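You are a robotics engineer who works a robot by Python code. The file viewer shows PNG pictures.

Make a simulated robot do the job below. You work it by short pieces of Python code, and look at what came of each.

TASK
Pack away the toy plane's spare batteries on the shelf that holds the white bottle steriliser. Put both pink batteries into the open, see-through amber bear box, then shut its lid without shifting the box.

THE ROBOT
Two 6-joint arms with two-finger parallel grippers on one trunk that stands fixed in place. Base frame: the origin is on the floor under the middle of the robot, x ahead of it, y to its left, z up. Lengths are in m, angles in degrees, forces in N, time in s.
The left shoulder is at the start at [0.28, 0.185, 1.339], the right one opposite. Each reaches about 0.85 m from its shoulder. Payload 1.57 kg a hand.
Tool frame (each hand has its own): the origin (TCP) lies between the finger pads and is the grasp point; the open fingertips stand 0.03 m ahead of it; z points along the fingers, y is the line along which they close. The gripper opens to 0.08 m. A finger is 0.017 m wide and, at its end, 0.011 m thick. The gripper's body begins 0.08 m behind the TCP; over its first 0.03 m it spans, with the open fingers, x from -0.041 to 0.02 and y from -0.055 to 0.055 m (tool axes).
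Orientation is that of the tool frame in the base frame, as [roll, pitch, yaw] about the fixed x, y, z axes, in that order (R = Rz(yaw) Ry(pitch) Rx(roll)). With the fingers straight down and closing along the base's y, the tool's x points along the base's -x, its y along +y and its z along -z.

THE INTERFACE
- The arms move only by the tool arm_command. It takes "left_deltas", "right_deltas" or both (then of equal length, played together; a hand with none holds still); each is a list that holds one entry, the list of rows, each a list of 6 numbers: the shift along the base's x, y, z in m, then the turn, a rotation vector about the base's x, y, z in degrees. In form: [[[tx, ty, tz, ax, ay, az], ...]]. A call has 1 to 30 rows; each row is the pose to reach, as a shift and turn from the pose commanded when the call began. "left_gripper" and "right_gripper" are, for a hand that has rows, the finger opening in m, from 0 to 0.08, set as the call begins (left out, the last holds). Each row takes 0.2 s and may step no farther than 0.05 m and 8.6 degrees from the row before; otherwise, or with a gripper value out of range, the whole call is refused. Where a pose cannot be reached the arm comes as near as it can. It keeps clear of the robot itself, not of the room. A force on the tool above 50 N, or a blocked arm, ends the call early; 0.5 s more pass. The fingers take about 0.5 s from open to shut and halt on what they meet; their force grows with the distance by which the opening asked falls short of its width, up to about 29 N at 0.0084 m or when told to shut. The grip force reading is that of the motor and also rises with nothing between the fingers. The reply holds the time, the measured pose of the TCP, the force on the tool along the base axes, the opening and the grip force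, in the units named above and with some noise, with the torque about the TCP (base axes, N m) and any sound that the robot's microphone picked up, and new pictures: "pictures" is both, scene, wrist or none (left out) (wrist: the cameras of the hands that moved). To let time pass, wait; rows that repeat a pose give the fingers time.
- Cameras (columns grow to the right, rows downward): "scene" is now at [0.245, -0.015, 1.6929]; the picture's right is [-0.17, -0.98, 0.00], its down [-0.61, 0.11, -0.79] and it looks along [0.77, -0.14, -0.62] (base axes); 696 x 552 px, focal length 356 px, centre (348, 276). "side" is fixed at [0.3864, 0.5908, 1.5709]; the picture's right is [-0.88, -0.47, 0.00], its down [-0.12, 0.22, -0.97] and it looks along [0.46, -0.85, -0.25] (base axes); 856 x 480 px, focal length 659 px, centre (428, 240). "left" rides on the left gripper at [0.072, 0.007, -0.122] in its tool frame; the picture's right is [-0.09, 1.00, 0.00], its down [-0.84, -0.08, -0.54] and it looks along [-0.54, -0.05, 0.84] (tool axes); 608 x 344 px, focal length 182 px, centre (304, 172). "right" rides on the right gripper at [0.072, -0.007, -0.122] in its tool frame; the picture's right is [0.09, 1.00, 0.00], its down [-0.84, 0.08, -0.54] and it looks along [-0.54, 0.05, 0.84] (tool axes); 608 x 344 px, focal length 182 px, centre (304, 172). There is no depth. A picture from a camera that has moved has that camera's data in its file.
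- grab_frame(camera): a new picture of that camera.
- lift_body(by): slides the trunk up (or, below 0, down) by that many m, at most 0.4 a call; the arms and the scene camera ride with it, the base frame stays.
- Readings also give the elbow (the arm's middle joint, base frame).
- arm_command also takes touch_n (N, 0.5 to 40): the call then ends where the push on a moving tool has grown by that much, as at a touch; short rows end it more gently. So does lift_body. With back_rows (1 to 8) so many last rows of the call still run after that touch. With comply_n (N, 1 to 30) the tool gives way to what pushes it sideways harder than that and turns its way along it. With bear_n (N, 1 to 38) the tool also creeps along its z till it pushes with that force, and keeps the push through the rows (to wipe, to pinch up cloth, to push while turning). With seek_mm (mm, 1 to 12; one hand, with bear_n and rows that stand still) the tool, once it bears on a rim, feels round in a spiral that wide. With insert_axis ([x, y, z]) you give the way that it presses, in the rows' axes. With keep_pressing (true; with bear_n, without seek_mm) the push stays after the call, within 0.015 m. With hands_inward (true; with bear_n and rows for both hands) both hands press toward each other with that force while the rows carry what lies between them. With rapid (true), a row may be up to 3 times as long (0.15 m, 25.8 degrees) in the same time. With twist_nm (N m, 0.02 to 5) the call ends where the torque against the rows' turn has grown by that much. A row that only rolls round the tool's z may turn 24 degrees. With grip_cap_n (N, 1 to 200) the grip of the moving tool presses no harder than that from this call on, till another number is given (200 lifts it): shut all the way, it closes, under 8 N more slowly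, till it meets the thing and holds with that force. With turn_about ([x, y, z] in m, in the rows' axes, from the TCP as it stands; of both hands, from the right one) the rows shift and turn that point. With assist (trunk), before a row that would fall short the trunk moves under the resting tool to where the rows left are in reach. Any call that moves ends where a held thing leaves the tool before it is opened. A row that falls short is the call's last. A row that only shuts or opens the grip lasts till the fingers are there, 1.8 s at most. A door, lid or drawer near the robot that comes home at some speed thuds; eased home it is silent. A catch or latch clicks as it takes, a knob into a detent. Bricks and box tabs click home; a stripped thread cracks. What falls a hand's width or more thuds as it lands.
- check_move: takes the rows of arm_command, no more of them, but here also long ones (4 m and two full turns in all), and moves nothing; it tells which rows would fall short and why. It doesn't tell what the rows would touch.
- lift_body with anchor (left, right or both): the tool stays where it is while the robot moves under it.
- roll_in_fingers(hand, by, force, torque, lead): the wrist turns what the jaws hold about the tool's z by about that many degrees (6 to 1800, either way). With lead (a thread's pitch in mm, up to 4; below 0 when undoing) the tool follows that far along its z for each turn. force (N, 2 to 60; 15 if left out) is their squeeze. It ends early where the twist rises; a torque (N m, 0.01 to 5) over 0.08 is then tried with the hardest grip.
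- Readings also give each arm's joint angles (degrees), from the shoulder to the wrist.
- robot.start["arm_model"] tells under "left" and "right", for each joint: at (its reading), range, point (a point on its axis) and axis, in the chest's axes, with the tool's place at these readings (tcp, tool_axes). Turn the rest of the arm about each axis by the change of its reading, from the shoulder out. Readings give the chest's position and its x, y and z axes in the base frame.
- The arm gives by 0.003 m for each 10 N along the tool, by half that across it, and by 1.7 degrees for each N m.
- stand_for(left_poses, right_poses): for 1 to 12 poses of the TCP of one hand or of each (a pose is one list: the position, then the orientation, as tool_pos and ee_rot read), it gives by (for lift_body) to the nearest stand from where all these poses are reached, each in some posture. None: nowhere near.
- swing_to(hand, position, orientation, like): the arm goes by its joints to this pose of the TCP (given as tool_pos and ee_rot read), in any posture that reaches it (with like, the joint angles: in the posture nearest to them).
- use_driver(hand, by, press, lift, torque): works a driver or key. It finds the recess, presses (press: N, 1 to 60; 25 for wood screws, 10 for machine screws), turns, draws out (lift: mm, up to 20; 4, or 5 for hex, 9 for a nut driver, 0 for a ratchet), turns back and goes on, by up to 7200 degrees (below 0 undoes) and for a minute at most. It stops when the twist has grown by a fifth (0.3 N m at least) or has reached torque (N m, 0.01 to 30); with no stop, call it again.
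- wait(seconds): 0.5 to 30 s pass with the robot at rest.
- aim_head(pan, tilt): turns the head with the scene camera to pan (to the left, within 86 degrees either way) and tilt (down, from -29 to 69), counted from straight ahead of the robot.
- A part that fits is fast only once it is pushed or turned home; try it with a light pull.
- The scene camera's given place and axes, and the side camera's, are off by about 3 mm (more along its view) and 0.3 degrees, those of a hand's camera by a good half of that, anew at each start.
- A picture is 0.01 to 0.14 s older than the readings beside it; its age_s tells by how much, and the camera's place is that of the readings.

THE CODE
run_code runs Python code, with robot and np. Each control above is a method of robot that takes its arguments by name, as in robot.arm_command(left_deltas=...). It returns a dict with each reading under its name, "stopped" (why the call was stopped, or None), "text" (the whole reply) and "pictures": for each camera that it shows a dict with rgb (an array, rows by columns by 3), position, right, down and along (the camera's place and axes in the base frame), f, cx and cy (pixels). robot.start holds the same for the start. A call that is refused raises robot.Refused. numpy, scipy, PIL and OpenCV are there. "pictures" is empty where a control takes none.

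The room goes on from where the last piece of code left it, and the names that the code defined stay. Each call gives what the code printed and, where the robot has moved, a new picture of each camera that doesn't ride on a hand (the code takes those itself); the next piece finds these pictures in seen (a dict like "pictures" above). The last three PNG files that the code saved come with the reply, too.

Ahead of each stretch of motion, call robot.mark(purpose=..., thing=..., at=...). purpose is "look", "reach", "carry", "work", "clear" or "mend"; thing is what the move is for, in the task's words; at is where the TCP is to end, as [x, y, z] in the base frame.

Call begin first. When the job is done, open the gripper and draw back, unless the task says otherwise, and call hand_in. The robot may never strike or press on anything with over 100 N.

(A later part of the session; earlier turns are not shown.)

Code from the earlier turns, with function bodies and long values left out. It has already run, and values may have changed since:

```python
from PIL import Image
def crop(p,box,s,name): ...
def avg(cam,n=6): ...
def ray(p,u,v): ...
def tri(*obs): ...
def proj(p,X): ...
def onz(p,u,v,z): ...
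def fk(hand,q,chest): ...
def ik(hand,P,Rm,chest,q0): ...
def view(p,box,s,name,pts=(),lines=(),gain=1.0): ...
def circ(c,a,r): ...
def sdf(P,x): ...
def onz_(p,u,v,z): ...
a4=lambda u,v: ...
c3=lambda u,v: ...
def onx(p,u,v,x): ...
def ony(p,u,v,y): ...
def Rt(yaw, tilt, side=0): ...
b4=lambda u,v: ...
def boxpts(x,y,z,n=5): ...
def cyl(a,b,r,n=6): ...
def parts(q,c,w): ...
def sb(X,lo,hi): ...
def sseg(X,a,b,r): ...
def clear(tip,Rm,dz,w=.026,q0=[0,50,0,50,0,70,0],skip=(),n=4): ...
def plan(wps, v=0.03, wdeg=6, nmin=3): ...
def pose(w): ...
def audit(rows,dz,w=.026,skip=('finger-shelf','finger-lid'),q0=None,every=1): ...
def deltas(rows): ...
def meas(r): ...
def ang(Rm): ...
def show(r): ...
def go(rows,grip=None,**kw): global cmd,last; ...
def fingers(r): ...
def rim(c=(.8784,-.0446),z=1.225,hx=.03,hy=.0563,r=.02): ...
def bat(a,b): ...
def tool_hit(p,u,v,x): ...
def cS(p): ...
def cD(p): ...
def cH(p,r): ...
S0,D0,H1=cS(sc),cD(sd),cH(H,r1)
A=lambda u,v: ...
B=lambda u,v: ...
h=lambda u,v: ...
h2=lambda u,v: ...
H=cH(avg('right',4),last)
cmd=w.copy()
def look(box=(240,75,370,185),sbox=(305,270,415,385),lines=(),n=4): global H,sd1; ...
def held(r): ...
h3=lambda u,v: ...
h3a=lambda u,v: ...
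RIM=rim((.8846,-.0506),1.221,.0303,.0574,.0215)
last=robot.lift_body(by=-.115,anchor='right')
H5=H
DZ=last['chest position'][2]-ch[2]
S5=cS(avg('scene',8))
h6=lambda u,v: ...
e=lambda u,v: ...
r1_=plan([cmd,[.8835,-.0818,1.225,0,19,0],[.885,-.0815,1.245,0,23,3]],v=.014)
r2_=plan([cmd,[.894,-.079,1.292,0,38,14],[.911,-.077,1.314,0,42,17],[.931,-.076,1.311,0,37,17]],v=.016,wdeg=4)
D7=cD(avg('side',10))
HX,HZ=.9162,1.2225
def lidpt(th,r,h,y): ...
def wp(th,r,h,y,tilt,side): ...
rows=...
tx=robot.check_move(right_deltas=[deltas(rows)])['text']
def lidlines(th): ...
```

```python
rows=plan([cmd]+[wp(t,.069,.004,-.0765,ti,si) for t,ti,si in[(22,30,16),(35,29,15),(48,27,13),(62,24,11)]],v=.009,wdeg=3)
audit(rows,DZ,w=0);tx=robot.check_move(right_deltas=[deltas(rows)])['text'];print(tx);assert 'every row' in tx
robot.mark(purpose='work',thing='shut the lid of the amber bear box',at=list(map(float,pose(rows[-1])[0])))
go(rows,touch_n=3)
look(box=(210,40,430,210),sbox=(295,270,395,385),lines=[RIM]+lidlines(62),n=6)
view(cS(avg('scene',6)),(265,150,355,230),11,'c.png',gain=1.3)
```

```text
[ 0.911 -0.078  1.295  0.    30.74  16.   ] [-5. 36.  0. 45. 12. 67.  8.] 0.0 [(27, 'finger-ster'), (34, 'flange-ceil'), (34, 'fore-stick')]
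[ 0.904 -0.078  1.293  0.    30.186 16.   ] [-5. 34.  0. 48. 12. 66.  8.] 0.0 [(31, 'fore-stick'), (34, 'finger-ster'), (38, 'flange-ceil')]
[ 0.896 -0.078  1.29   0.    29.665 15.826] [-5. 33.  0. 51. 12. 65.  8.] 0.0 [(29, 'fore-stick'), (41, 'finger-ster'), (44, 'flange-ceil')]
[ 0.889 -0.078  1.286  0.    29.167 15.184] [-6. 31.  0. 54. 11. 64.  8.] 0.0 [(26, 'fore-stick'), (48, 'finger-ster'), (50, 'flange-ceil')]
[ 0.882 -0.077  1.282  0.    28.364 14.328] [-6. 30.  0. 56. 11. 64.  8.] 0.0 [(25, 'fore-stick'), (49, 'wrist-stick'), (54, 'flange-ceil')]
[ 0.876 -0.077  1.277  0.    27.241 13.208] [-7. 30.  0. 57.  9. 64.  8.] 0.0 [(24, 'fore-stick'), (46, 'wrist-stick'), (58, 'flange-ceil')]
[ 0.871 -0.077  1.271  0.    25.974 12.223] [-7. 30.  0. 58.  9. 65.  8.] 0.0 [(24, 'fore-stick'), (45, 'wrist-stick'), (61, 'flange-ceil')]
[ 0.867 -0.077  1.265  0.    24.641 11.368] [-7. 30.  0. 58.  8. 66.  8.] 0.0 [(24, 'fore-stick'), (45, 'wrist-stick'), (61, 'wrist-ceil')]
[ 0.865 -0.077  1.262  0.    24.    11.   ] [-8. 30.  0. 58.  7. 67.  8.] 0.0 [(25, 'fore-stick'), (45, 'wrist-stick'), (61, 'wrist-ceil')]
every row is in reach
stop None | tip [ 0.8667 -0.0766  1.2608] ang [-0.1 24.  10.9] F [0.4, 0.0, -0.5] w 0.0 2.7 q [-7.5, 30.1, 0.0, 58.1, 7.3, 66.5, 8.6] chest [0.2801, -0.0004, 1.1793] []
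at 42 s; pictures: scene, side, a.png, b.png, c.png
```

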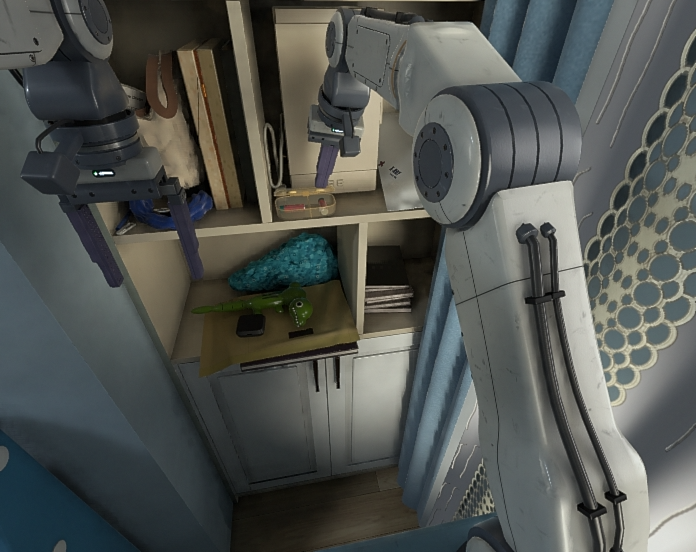

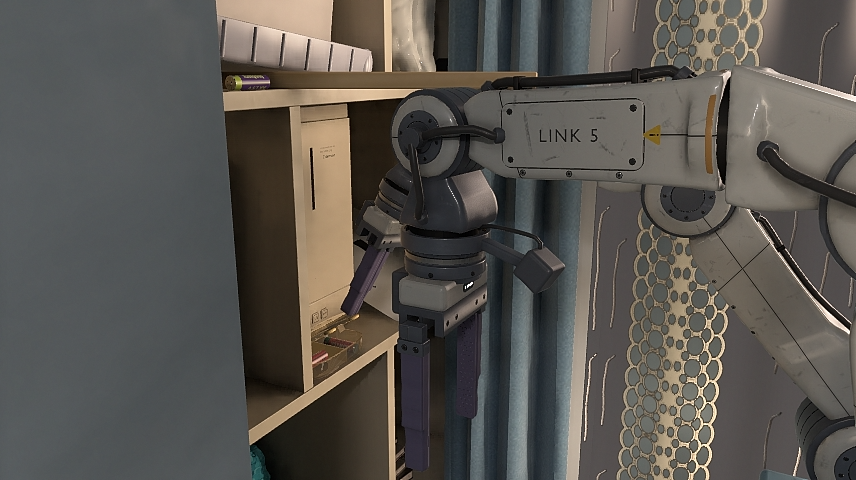

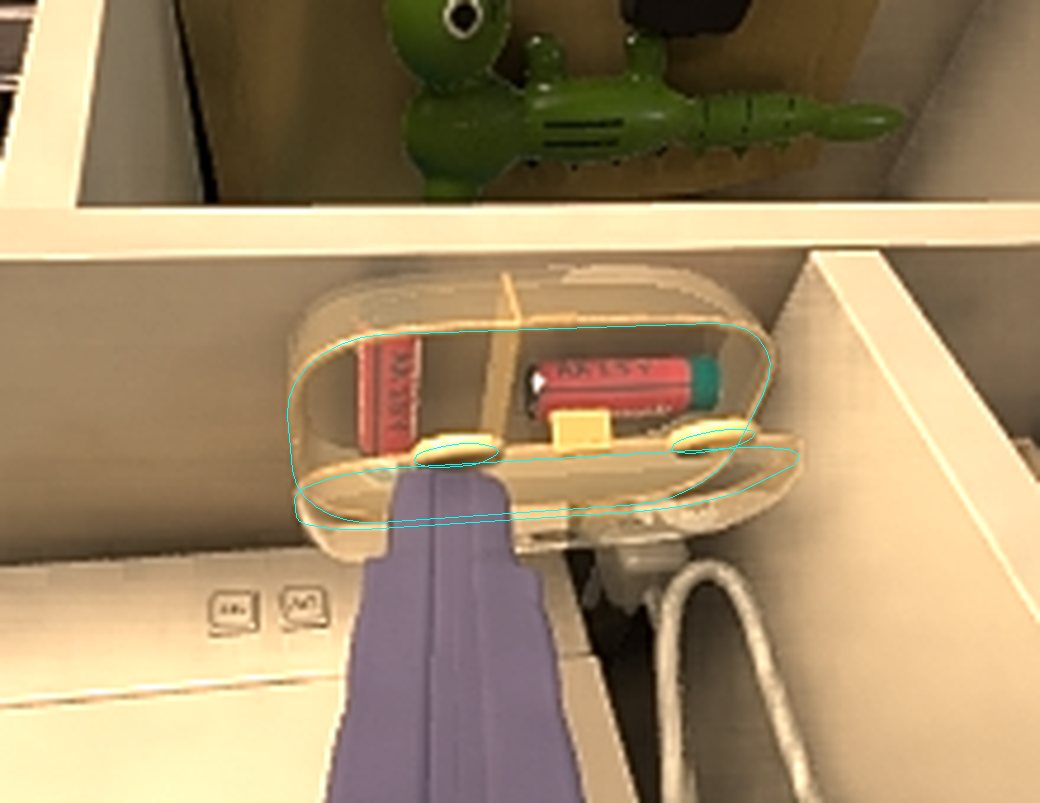

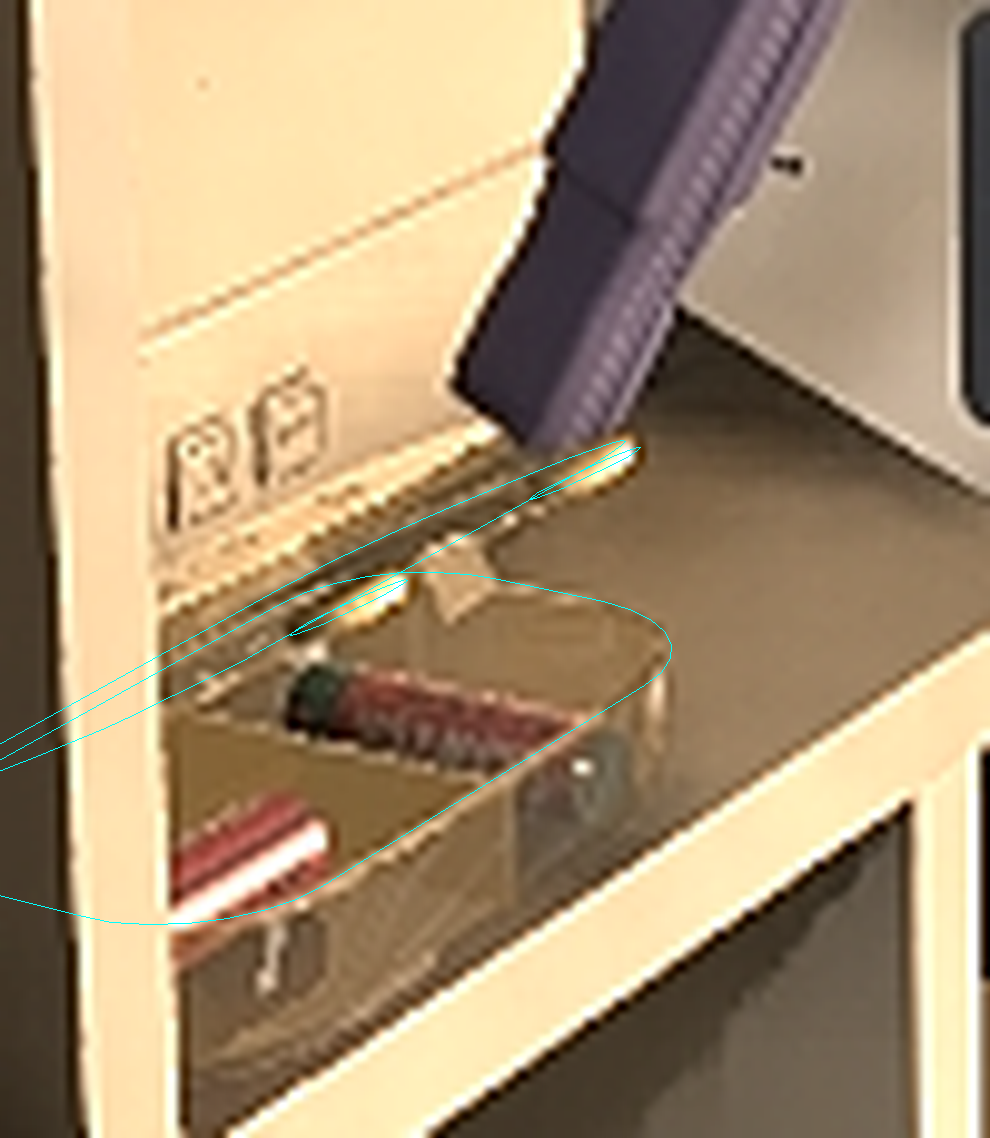

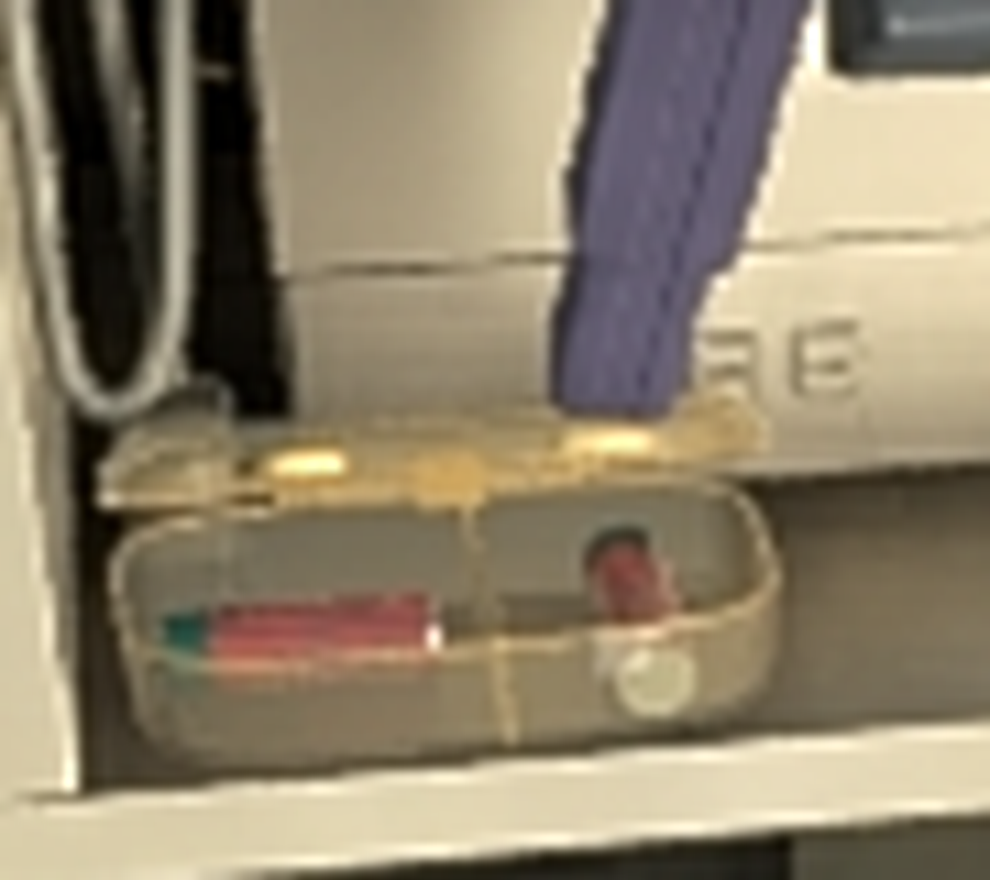

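```python
S8=cS(avg('scene',10));D8=cD(avg('side',10));H8=H
def pair(a,b,box,s,name,gain=1.3,vert=True):
    ims=[np.array(Image.fromarray(np.clip(p['rgb']*gain,0,255).astype(np.uint8)).crop(box).resize(((box[2]-box[0])*s,(box[3]-box[1])*s),Image.LANCZOS)) for p in(a,b)]
    Image.fromarray(np.vstack(ims) if vert else np.hstack(ims)).save(name)
pair(S5,S8,(260,185,350,228),12,'a.png');pair(D0,D8,(300,320,390,385),9,'b.png',1.6)
k=1040/220;h8=lambda u,v:(H8,210+u/k,40+v/k);k7=1040/240
print('now: divider foot',onz(*h8(506,275),1.2015),'shelf divider',onz(*h8(812,254),1.2))
k5=3;h5=lambda u,v:(H5,104+u/3,v/3)
print('before: divider foot',onz(*h5(839,351),1.2015),'shelf divider',onz(*h5(1052,346),1.2))
```

```text
now: divider foot [ 0.8549 -0.0569  1.2015] shelf divider [0.8523 0.0172 1.2   ]
before: divider foot [ 0.8556 -0.0598  1.2015] shelf divider [0.8515 0.0155 1.2   ]
at 42 s; pictures: a.png, b.png
```

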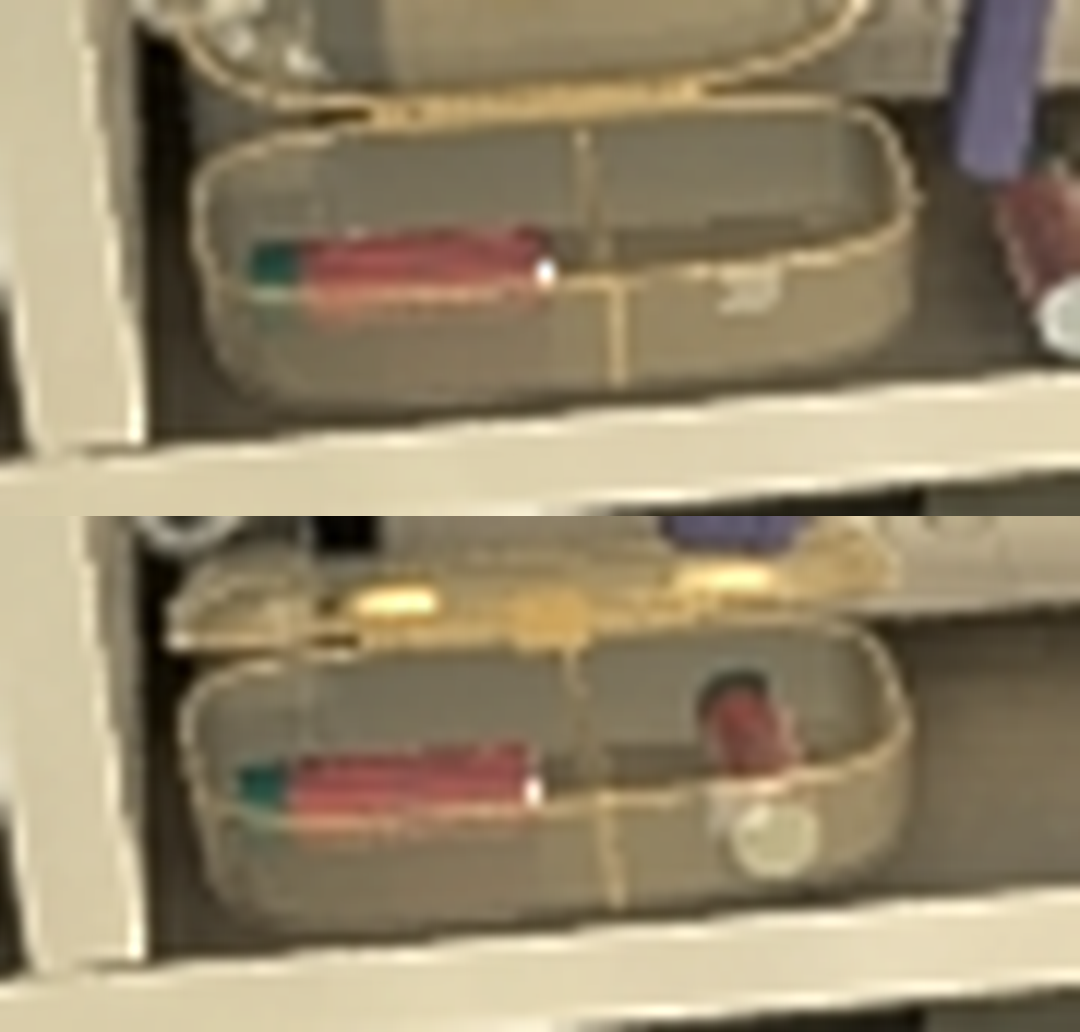

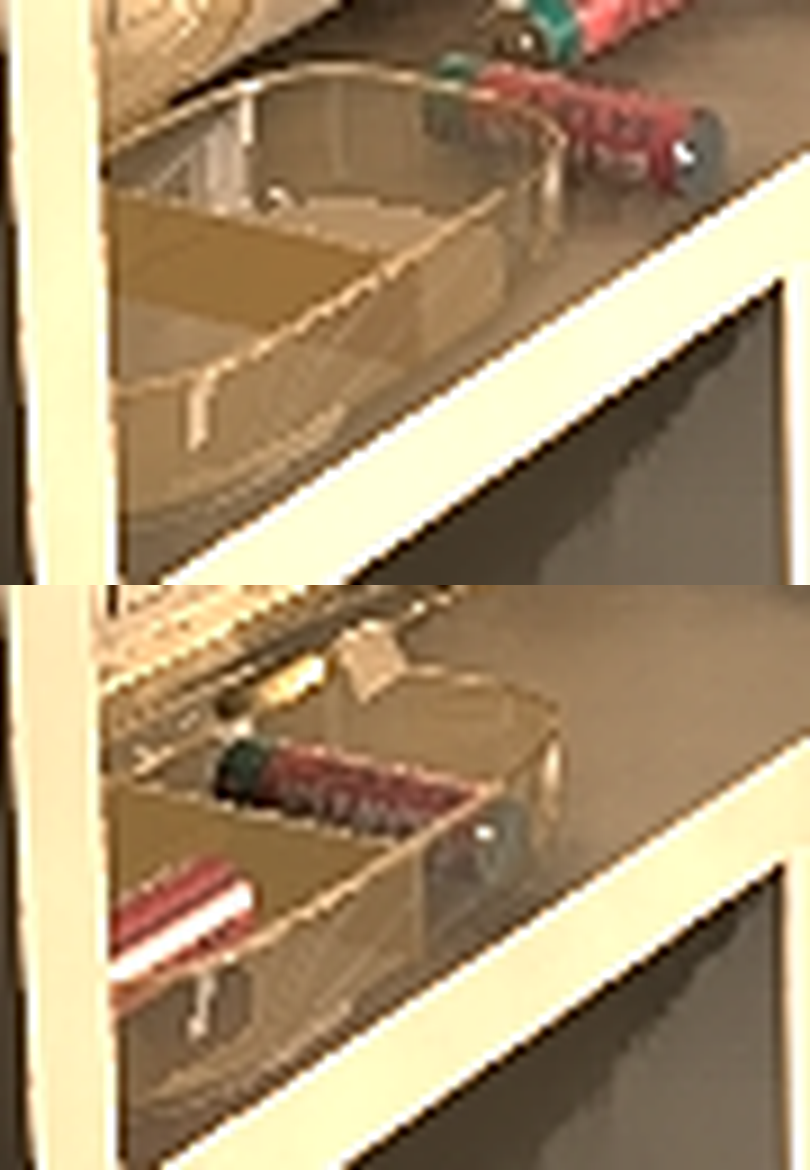

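```python
HX=.9157
rows=plan([cmd,wp(62,.067,.015,-.071,23,10),wp(63,.054,.016,-.055,20,5),wp(68,.05,.011,-.05,18,2),wp(77,.05,.011,-.05,17,0),wp(84,.05,.011,-.05,17,0),wp(90,.05,.0085,-.05,17,0)],v=.006,wdeg=3)
audit(rows,DZ,w=0);tx=robot.check_move(right_deltas=[deltas(rows)])['text'];print(tx);assert 'every row' in tx
assert min(clear(r[:3],Rt(*r[3:]),DZ,0,skip=['finger-shelf','finger-lid'])[2][0][0] for r in rows)>10
robot.mark(purpose='work',thing='press the lid of the amber bear box shut',at=list(map(float,pose(rows[-1])[0])))
go(rows,touch_n=6);print(last['text'])
look(box=(210,40,430,210),sbox=(295,290,395,390),n=6)
view(cS(avg('scene',6)),(265,160,355,230),11,'c.png',gain=1.3)
```

```text
[ 0.866 -0.077  1.264  0.    23.889 10.937] [-8. 31.  0. 57.  7. 68.  9.] 0.0 [(25, 'fore-stick'), (44, 'wrist-stick'), (59, 'wrist-ceil')]
[ 0.868 -0.075  1.267  0.    23.624 10.703] [-8. 32.  0. 54.  7. 69.  9.] 0.0 [(24, 'fore-stick'), (41, 'wrist-stick'), (54, 'wrist-ceil')]
[ 0.871 -0.072  1.27   0.    23.139 10.161] [-8. 33.  0. 50.  6. 72. 10.] 0.0 [(23, 'fore-stick'), (38, 'wrist-stick'), (47, 'wrist-ceil')]
[ 0.874 -0.069  1.27   0.    22.513  9.321] [-9. 36.  0. 46.  5. 74. 10.] 0.0 [(25, 'fore-stick'), (35, 'wrist-stick'), (40, 'wrist-ceil')]
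[ 0.878 -0.064  1.269  0.    21.733  7.999] [-10.  39.   0.  41.   4.  78.  11.] 0.0 [(28, 'fore-stick'), (30, 'wrist-stick'), (33, 'wrist-ceil')]
[ 0.882 -0.059  1.267  0.    20.86   6.446] [-11.  42.   0.  34.   2.  82.  12.] 0.0 [(25, 'wrist-ceil'), (26, 'wrist-stick'), (30, 'fore-stick')]
[ 0.883 -0.055  1.264  0.    19.957  4.932] [-12.  46.   0.  27.   0.  87.  13.] 0.0 [(20, 'wrist-ceil'), (22, 'wrist-stick'), (29, 'fore-stick')]
[ 0.882 -0.052  1.259  0.    18.94   3.45 ] [-13.  50.   0.  20.  -1.  91.  13.] 0.0 [(18, 'wrist-ceil'), (20, 'wrist-stick'), (29, 'fore-stick')]
[ 0.882 -0.05   1.254  0.    17.982  1.968] [-14.  53.   0.  13.  -2.  95.  13.] 0.08 [(18, 'wrist-ceil'), (21, 'wrist-stick'), (30, 'body-div')]
[ 0.879 -0.05   1.249  0.    17.135  0.287] [-14.  54.   0.  13.  -4.  96.  13.] 0.11 [(19, 'wrist-ceil'), (23, 'wrist-stick'), (27, 'body-div')]
[ 0.876 -0.05   1.244  0.    17.     0.   ] [-15.  49.   0.  23.  -4.  91.  14.] 0.0 [(22, 'wrist-ceil'), (26, 'body-div'), (27, 'wrist-stick')]
[ 0.875 -0.05   1.239  0.    17.     0.   ] [-15.  47.   0.  29.  -4.  87.  14.] 0.0 [(26, 'body-div'), (27, 'wrist-ceil'), (30, 'flange-div')]
[ 0.874 -0.05   1.235  0.    17.     0.   ] [-15.  46.   0.  32.  -4.  86.  14.] 0.0 [(26, 'body-div'), (30, 'wrist-ceil'), (31, 'flange-div')]
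[ 0.874 -0.05   1.233  0.    17.     0.   ] [-15.  45.   0.  33.  -4.  85.  14.] 0.0 [(26, 'body-div'), (31, 'flange-div'), (31, 'wrist-ceil')]
every row is in reach
stop None | tip [ 0.874  -0.0495  1.2368] ang [-0.  17.3  0.2] F [-0.4, -0.9, 6.0] w 0.0 2.5 q [-14.6, 44.6, 0.0, 34.1, -4.2, 84.4, 14.4] chest [0.28, -0.0004, 1.179] ['heard: click']
clock: 45.4
left_tool_pos: [0.6108, 0.1465, 1.2982]
left_ee_rot: [180.0, 0.0, -180.0]
left_force: [-0.5, -0.2, 0.3]
left_torque: [-0.04, 0.0, -0.01]
left_width: 0.0801
left_finger_force: 0.1
left_joint angles: [-6.6, 0.7, 0.0, 92.8, 0.0, 86.4, 6.5]
left_elbow: [0.3182, 0.1804, 1.5073]
right_tool_pos: [0.8651, -0.0496, 1.2654]
right_ee_rot: [179.8, 17.3, 179.9]
right_force: [-0.4, -0.9, 6.0]
right_torque: [0.0, -0.01, -0.01]
right_width: 0.0
right_finger_force: 2.5
right_joint angles: [-14.6, 44.6, 0.0, 34.1, -4.2, 84.4, 14.4]
right_elbow: [0.5307, -0.1211, 1.3865]
right joints allow a turn about the tool's z of: [150.0, -180.0]
trunk travel left (down, up): [-0.774, 0.216]
chest position: [0.28, -0.0004, 1.179]
chest axes: [[1.0, 0.0, 0.0002], [0.0, 1.0, 0.0], [-0.0002, 0.0, 1.0]]
head pan, tilt: [-10.0, 38.2]
heard: click
at 45 s; pictures: scene, side, a.png, b.png, c.png
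```

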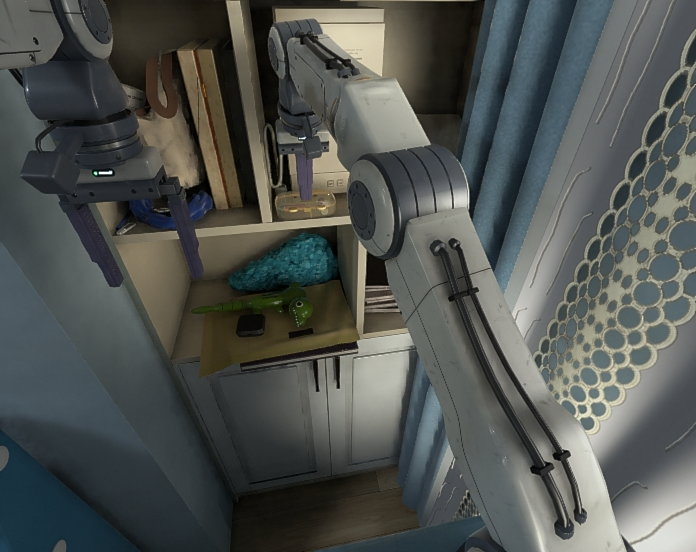

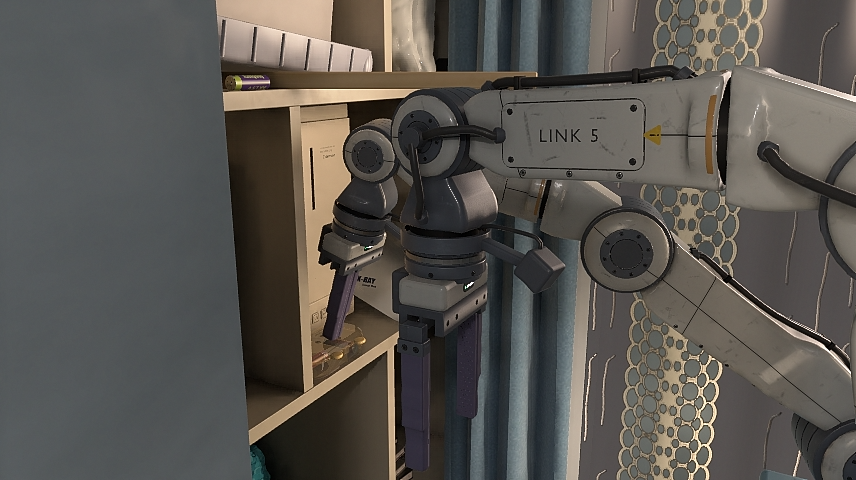

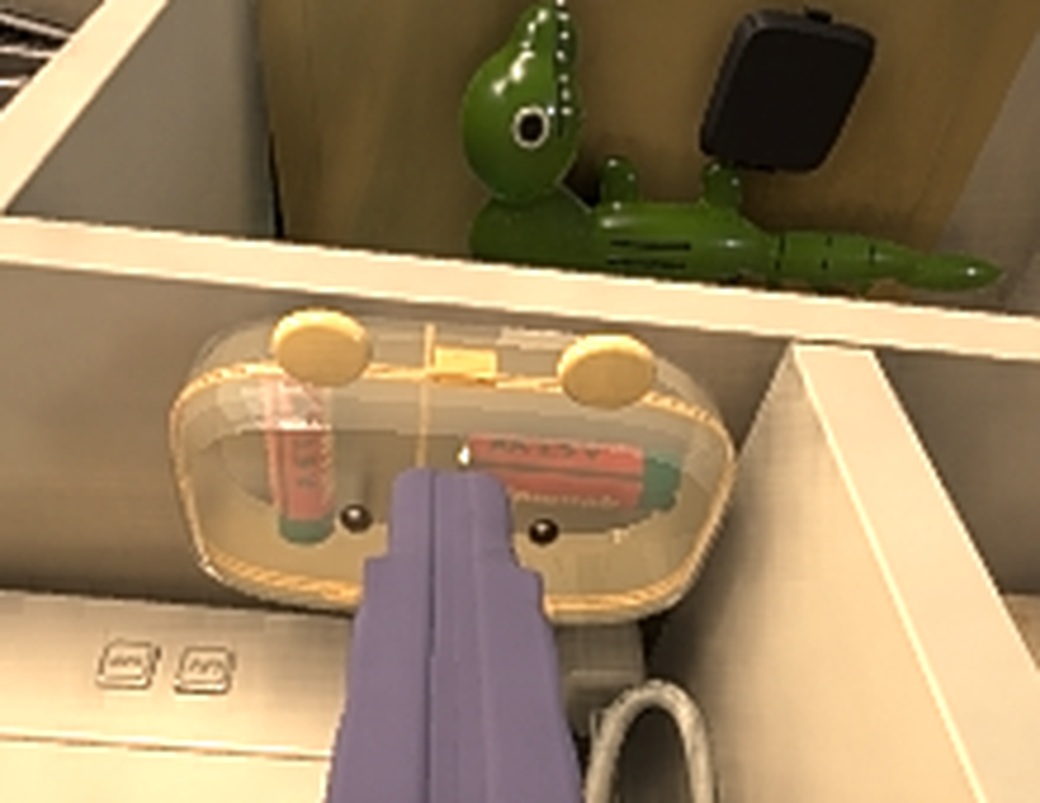

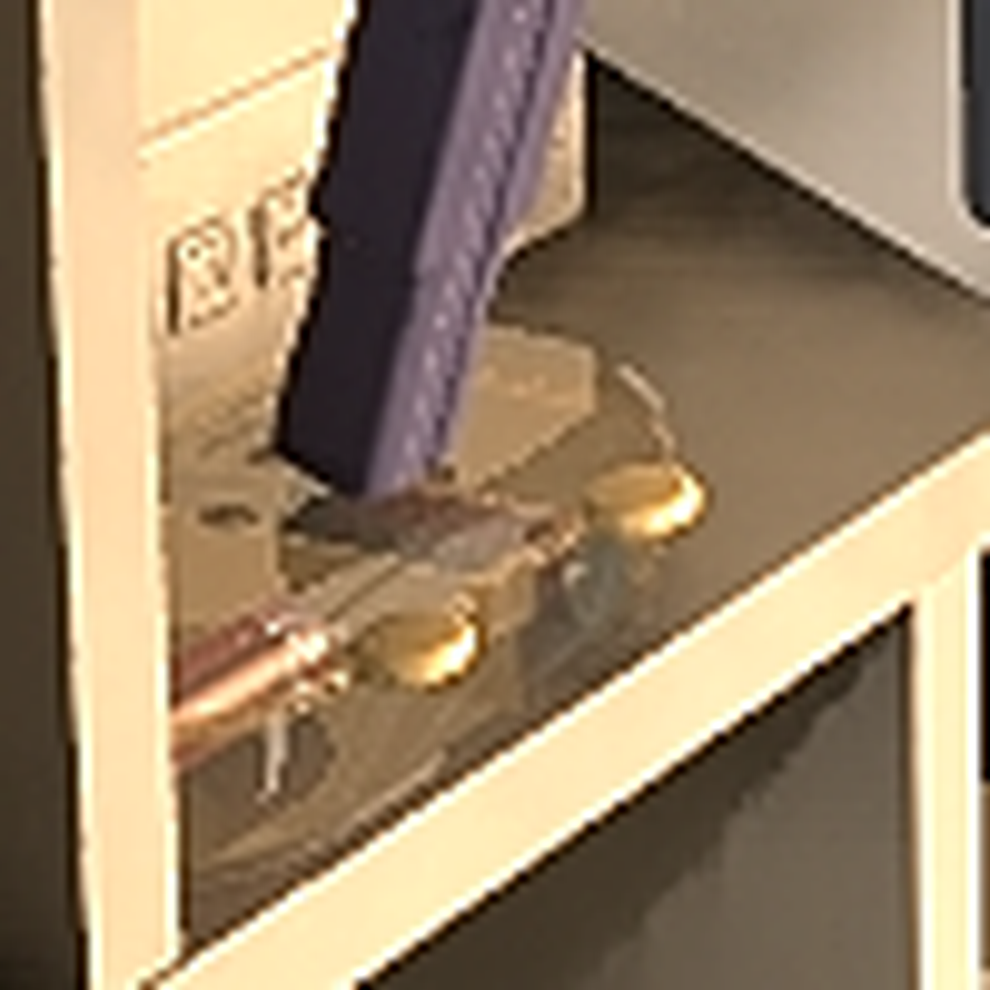

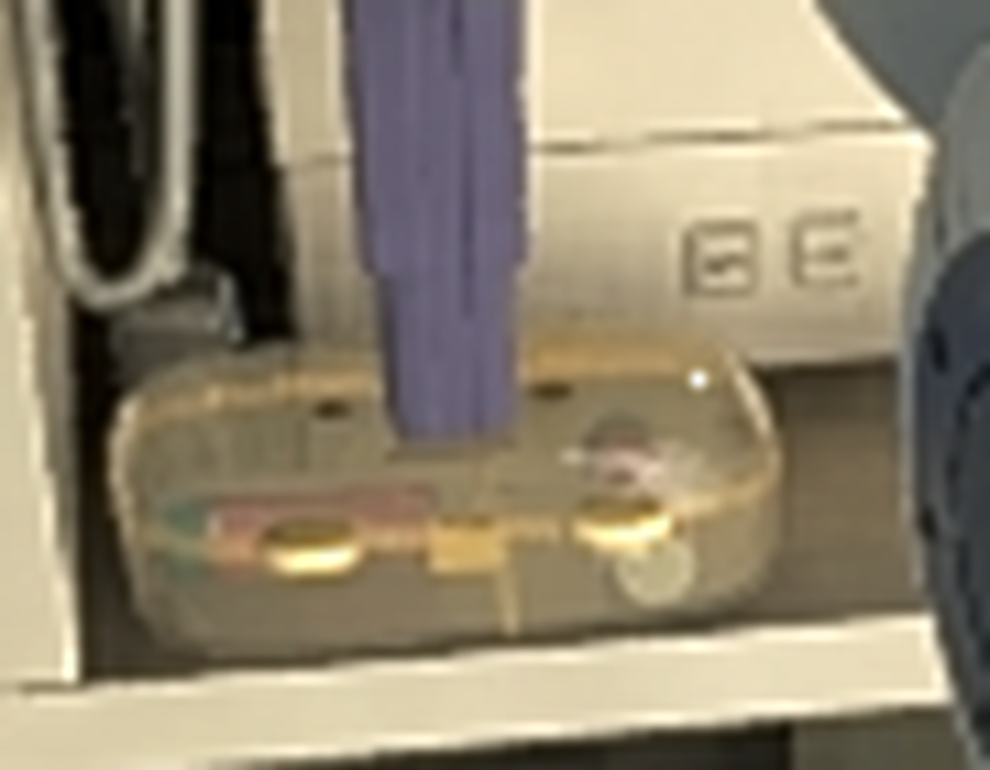

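```python
r1_=plan([cmd,[.8738,-.05,1.241,0,17.5,0],[.869,-.052,1.254,0,22,1]],v=.008)
r2_=plan([r1_[-1],[.835,-.085,1.258,0,31,4],[.74,-.15,1.255,0,38,0]],v=.025)
allr=np.vstack([r1_,r2_]);audit(allr,DZ,w=.08);tx=robot.check_move(right_deltas=[deltas(allr)])['text'];assert 'every row' in tx
cs=[clear(r[:3],Rt(*r[3:]),DZ,.08,skip=['finger-shelf','finger-lid']) for r in allr]
assert min(c_[2][0][0] for c_ in cs)>10 and min(c_[0][3] for c_ in cs)>26
robot.mark(purpose='clear',thing='shut amber bear box',at=list(map(float,pose(r2_[-1])[0])))
go(r1_);go(r2_,.08,grip_cap_n=200)
look(box=(280,90,480,220),sbox=(295,290,395,390),n=8)
S9=cS(avg('scene',10));pair(S5,S9,(260,180,350,228),12,'c.png')
```

```text
[ 0.874 -0.05   1.238  0.    17.211  0.   ] [-15.  46.   0.  32.  -4.  86.  14.] 0.0 [(16, 'finger-div'), (26, 'body-div'), (29, 'wrist-ceil')]
[ 0.873 -0.05   1.244  0.    18.029  0.068] [-15.  45.   0.  33.  -4.  85.  14.] 0.0 [(16, 'finger-div'), (26, 'body-div'), (28, 'wrist-ceil')]
[ 0.871 -0.051  1.25   0.    19.997  0.513] [-15.  41.   0.  40.  -5.  80.  15.] 0.0 [(17, 'finger-div'), (25, 'fore-stick'), (26, 'wrist-stick')]
[ 0.869 -0.052  1.254  0.    22.     1.   ] [-15.  37.   0.  46.  -5.  75.  15.] 0.0 [(18, 'finger-div'), (22, 'fore-stick'), (25, 'wrist-stick')]
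[ 0.863 -0.058  1.255  0.    23.958  1.787] [-14.  32.   0.  55.  -4.  69.  15.] 0.0 [(21, 'fore-stick'), (24, 'finger-div'), (27, 'wrist-stick')]
[ 0.849 -0.072  1.257  0.    28.084  3.328] [-13.  24.   0.  69.  -4.  58.  14.] 0.0 [(17, 'fore-stick'), (33, 'wrist-stick'), (38, 'finger-div')]
[ 0.834 -0.086  1.258  0.    31.175  4.   ] [-11.  18.   0.  79.  -3.  51.  14.] 0.0 [(19, 'fore-stick'), (39, 'wrist-stick'), (54, 'finger-div')]
[ 0.817 -0.099  1.258  0.    33.197  3.967] [-10.  14.   0.  87.  -3.  46.  13.] 0.0 [(26, 'fore-stick'), (43, 'wrist-stick'), (71, 'finger-div')]
[ 0.8   -0.112  1.258  0.    34.986  3.767] [-9.  9.  0. 94. -3. 42. 12.] 0.0 [(34, 'fore-stick'), (47, 'wrist-stick'), (90, 'finger-div')]
[ 0.783 -0.124  1.257  0.    36.444  3.249] [ -8.   5.   0. 100.  -3.  39.  11.] 0.0 [(45, 'fore-stick'), (52, 'wrist-stick'), (93, 'flange-stick')]
[ 0.765 -0.136  1.257  0.    37.471  2.26 ] [ -7.   1.   0. 105.  -4.  36.  11.] 0.0 [(59, 'wrist-stick'), (60, 'fore-stick'), (94, 'flange-stick')]
[ 0.748 -0.146  1.256  0.    37.948  0.829] [ -7.  -2.   0. 109.  -6.  35.  11.] 0.0 [(69, 'wrist-stick'), (75, 'fore-stick'), (95, 'flange-stick')]
[ 0.74  -0.15   1.255  0.    38.    -0.   ] [ -7.  -3.   0. 111.  -7.  35.  11.] 0.0 [(73, 'wrist-stick'), (81, 'fore-stick'), (96, 'flange-stick')]
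stop None | tip [ 0.869  -0.0532  1.2533] ang [ 0.  22.   0.8] F [-0.1, -0.6, 0.4] w 0.0 2.7 q [-14.6, 36.7, 0.0, 46.6, -4.9, 75.2, 15.1] chest [0.2803, -0.0004, 1.1788] []
stop None | tip [ 0.7373 -0.1491  1.2528] ang [ 0.2 38.2  0.1] F [0.3, 0.9, -0.8] w 0.0802 0.1 q [-6.5, -3.8, 0.0, 111.3, -6.7, 34.6, 10.5] chest [0.2802, -0.0004, 1.1789] []
at 49 s; pictures: scene, side, a.png, b.png, c.png
```

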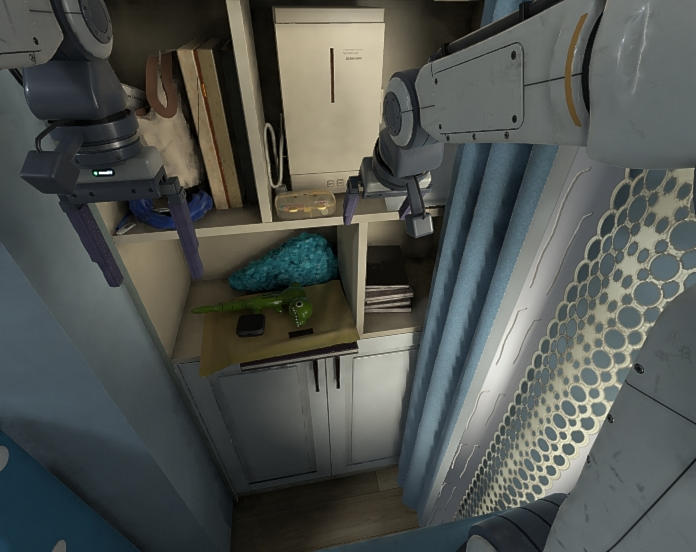

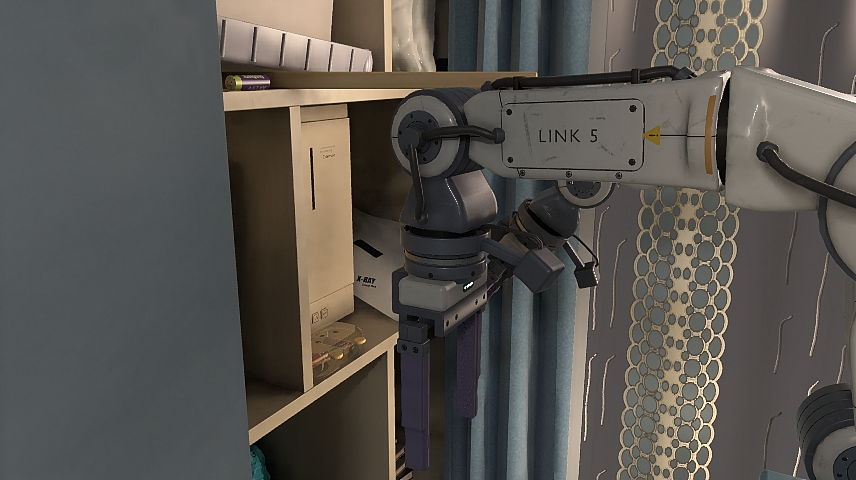

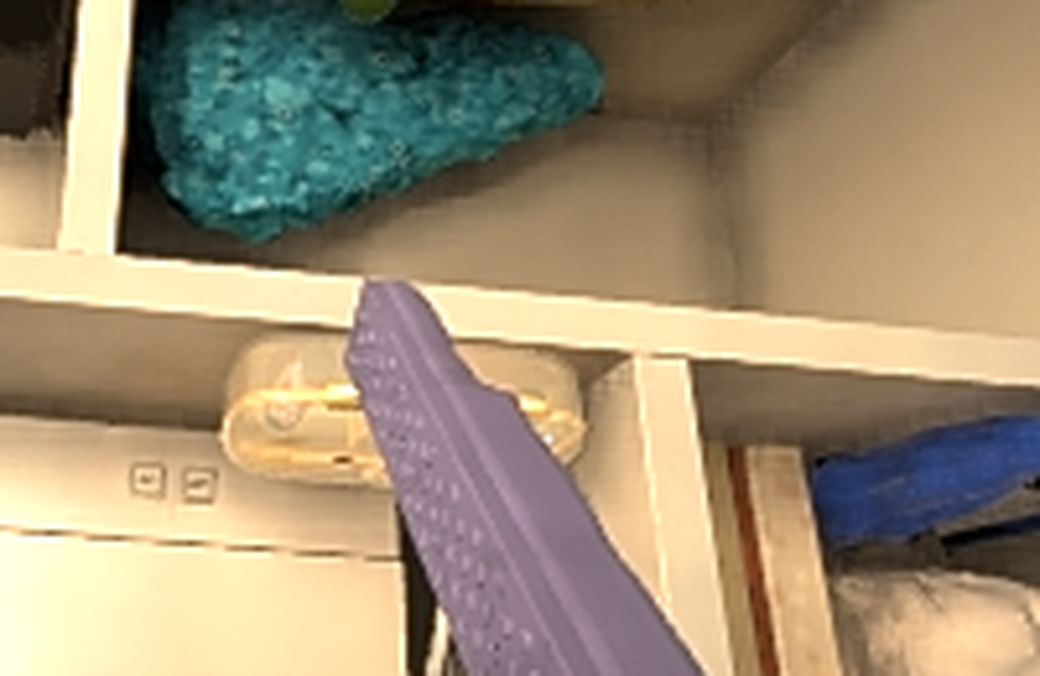

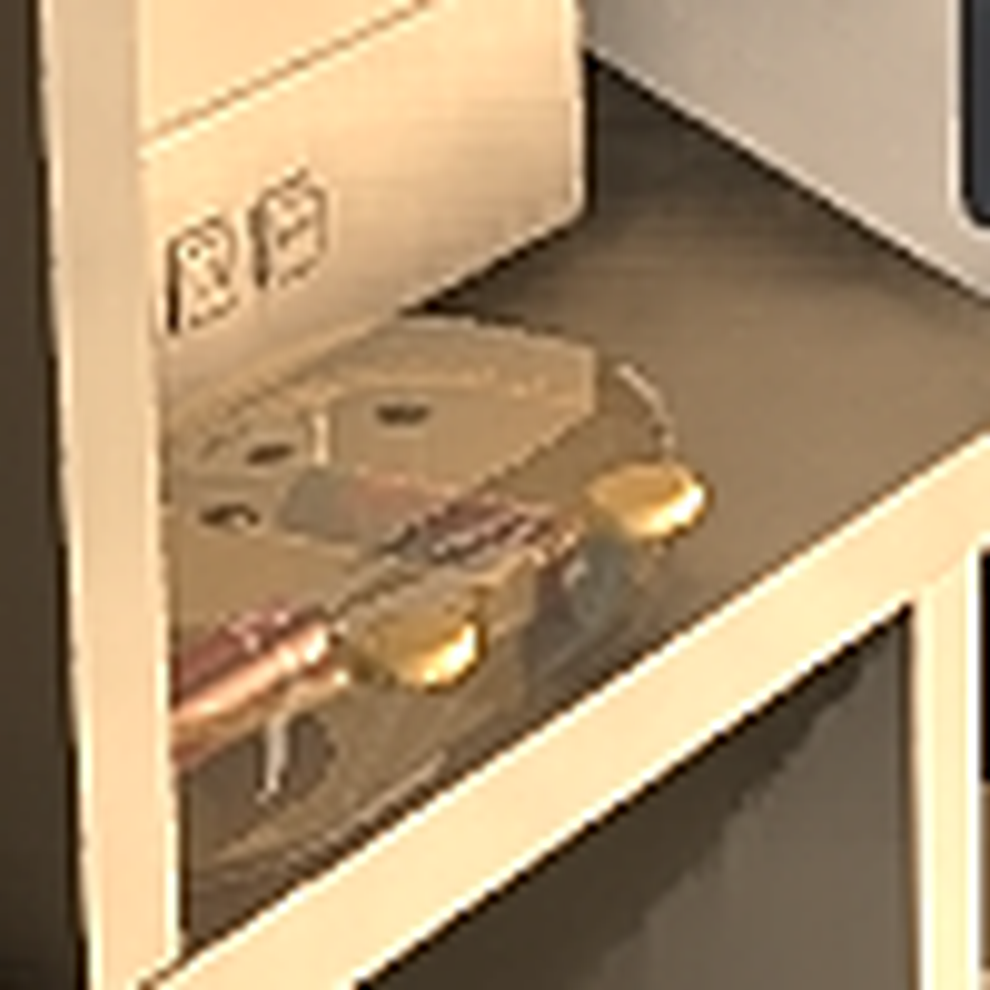

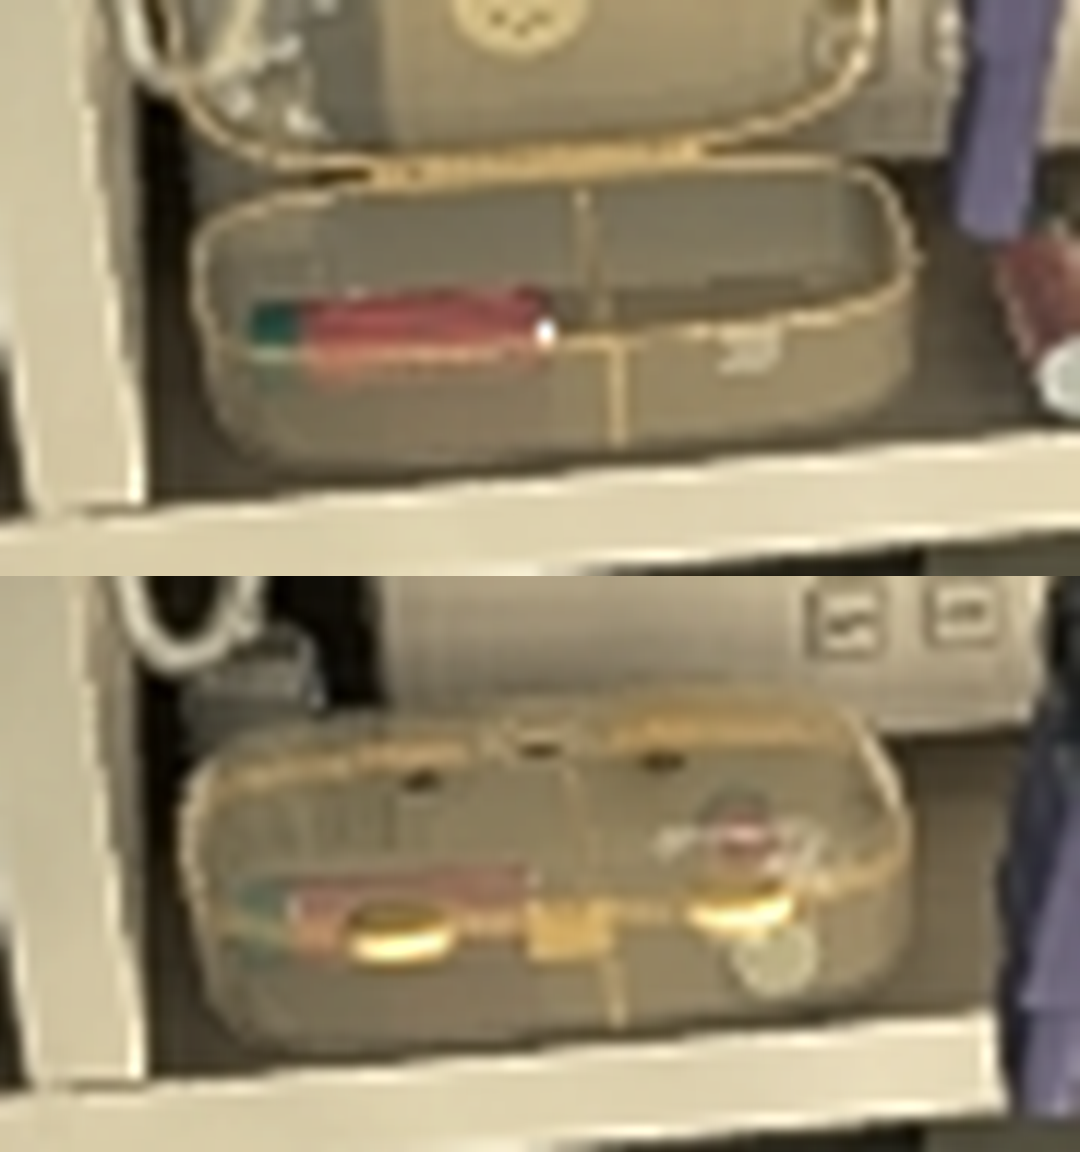

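Request:
hand_in()

```text
Handed in.
```

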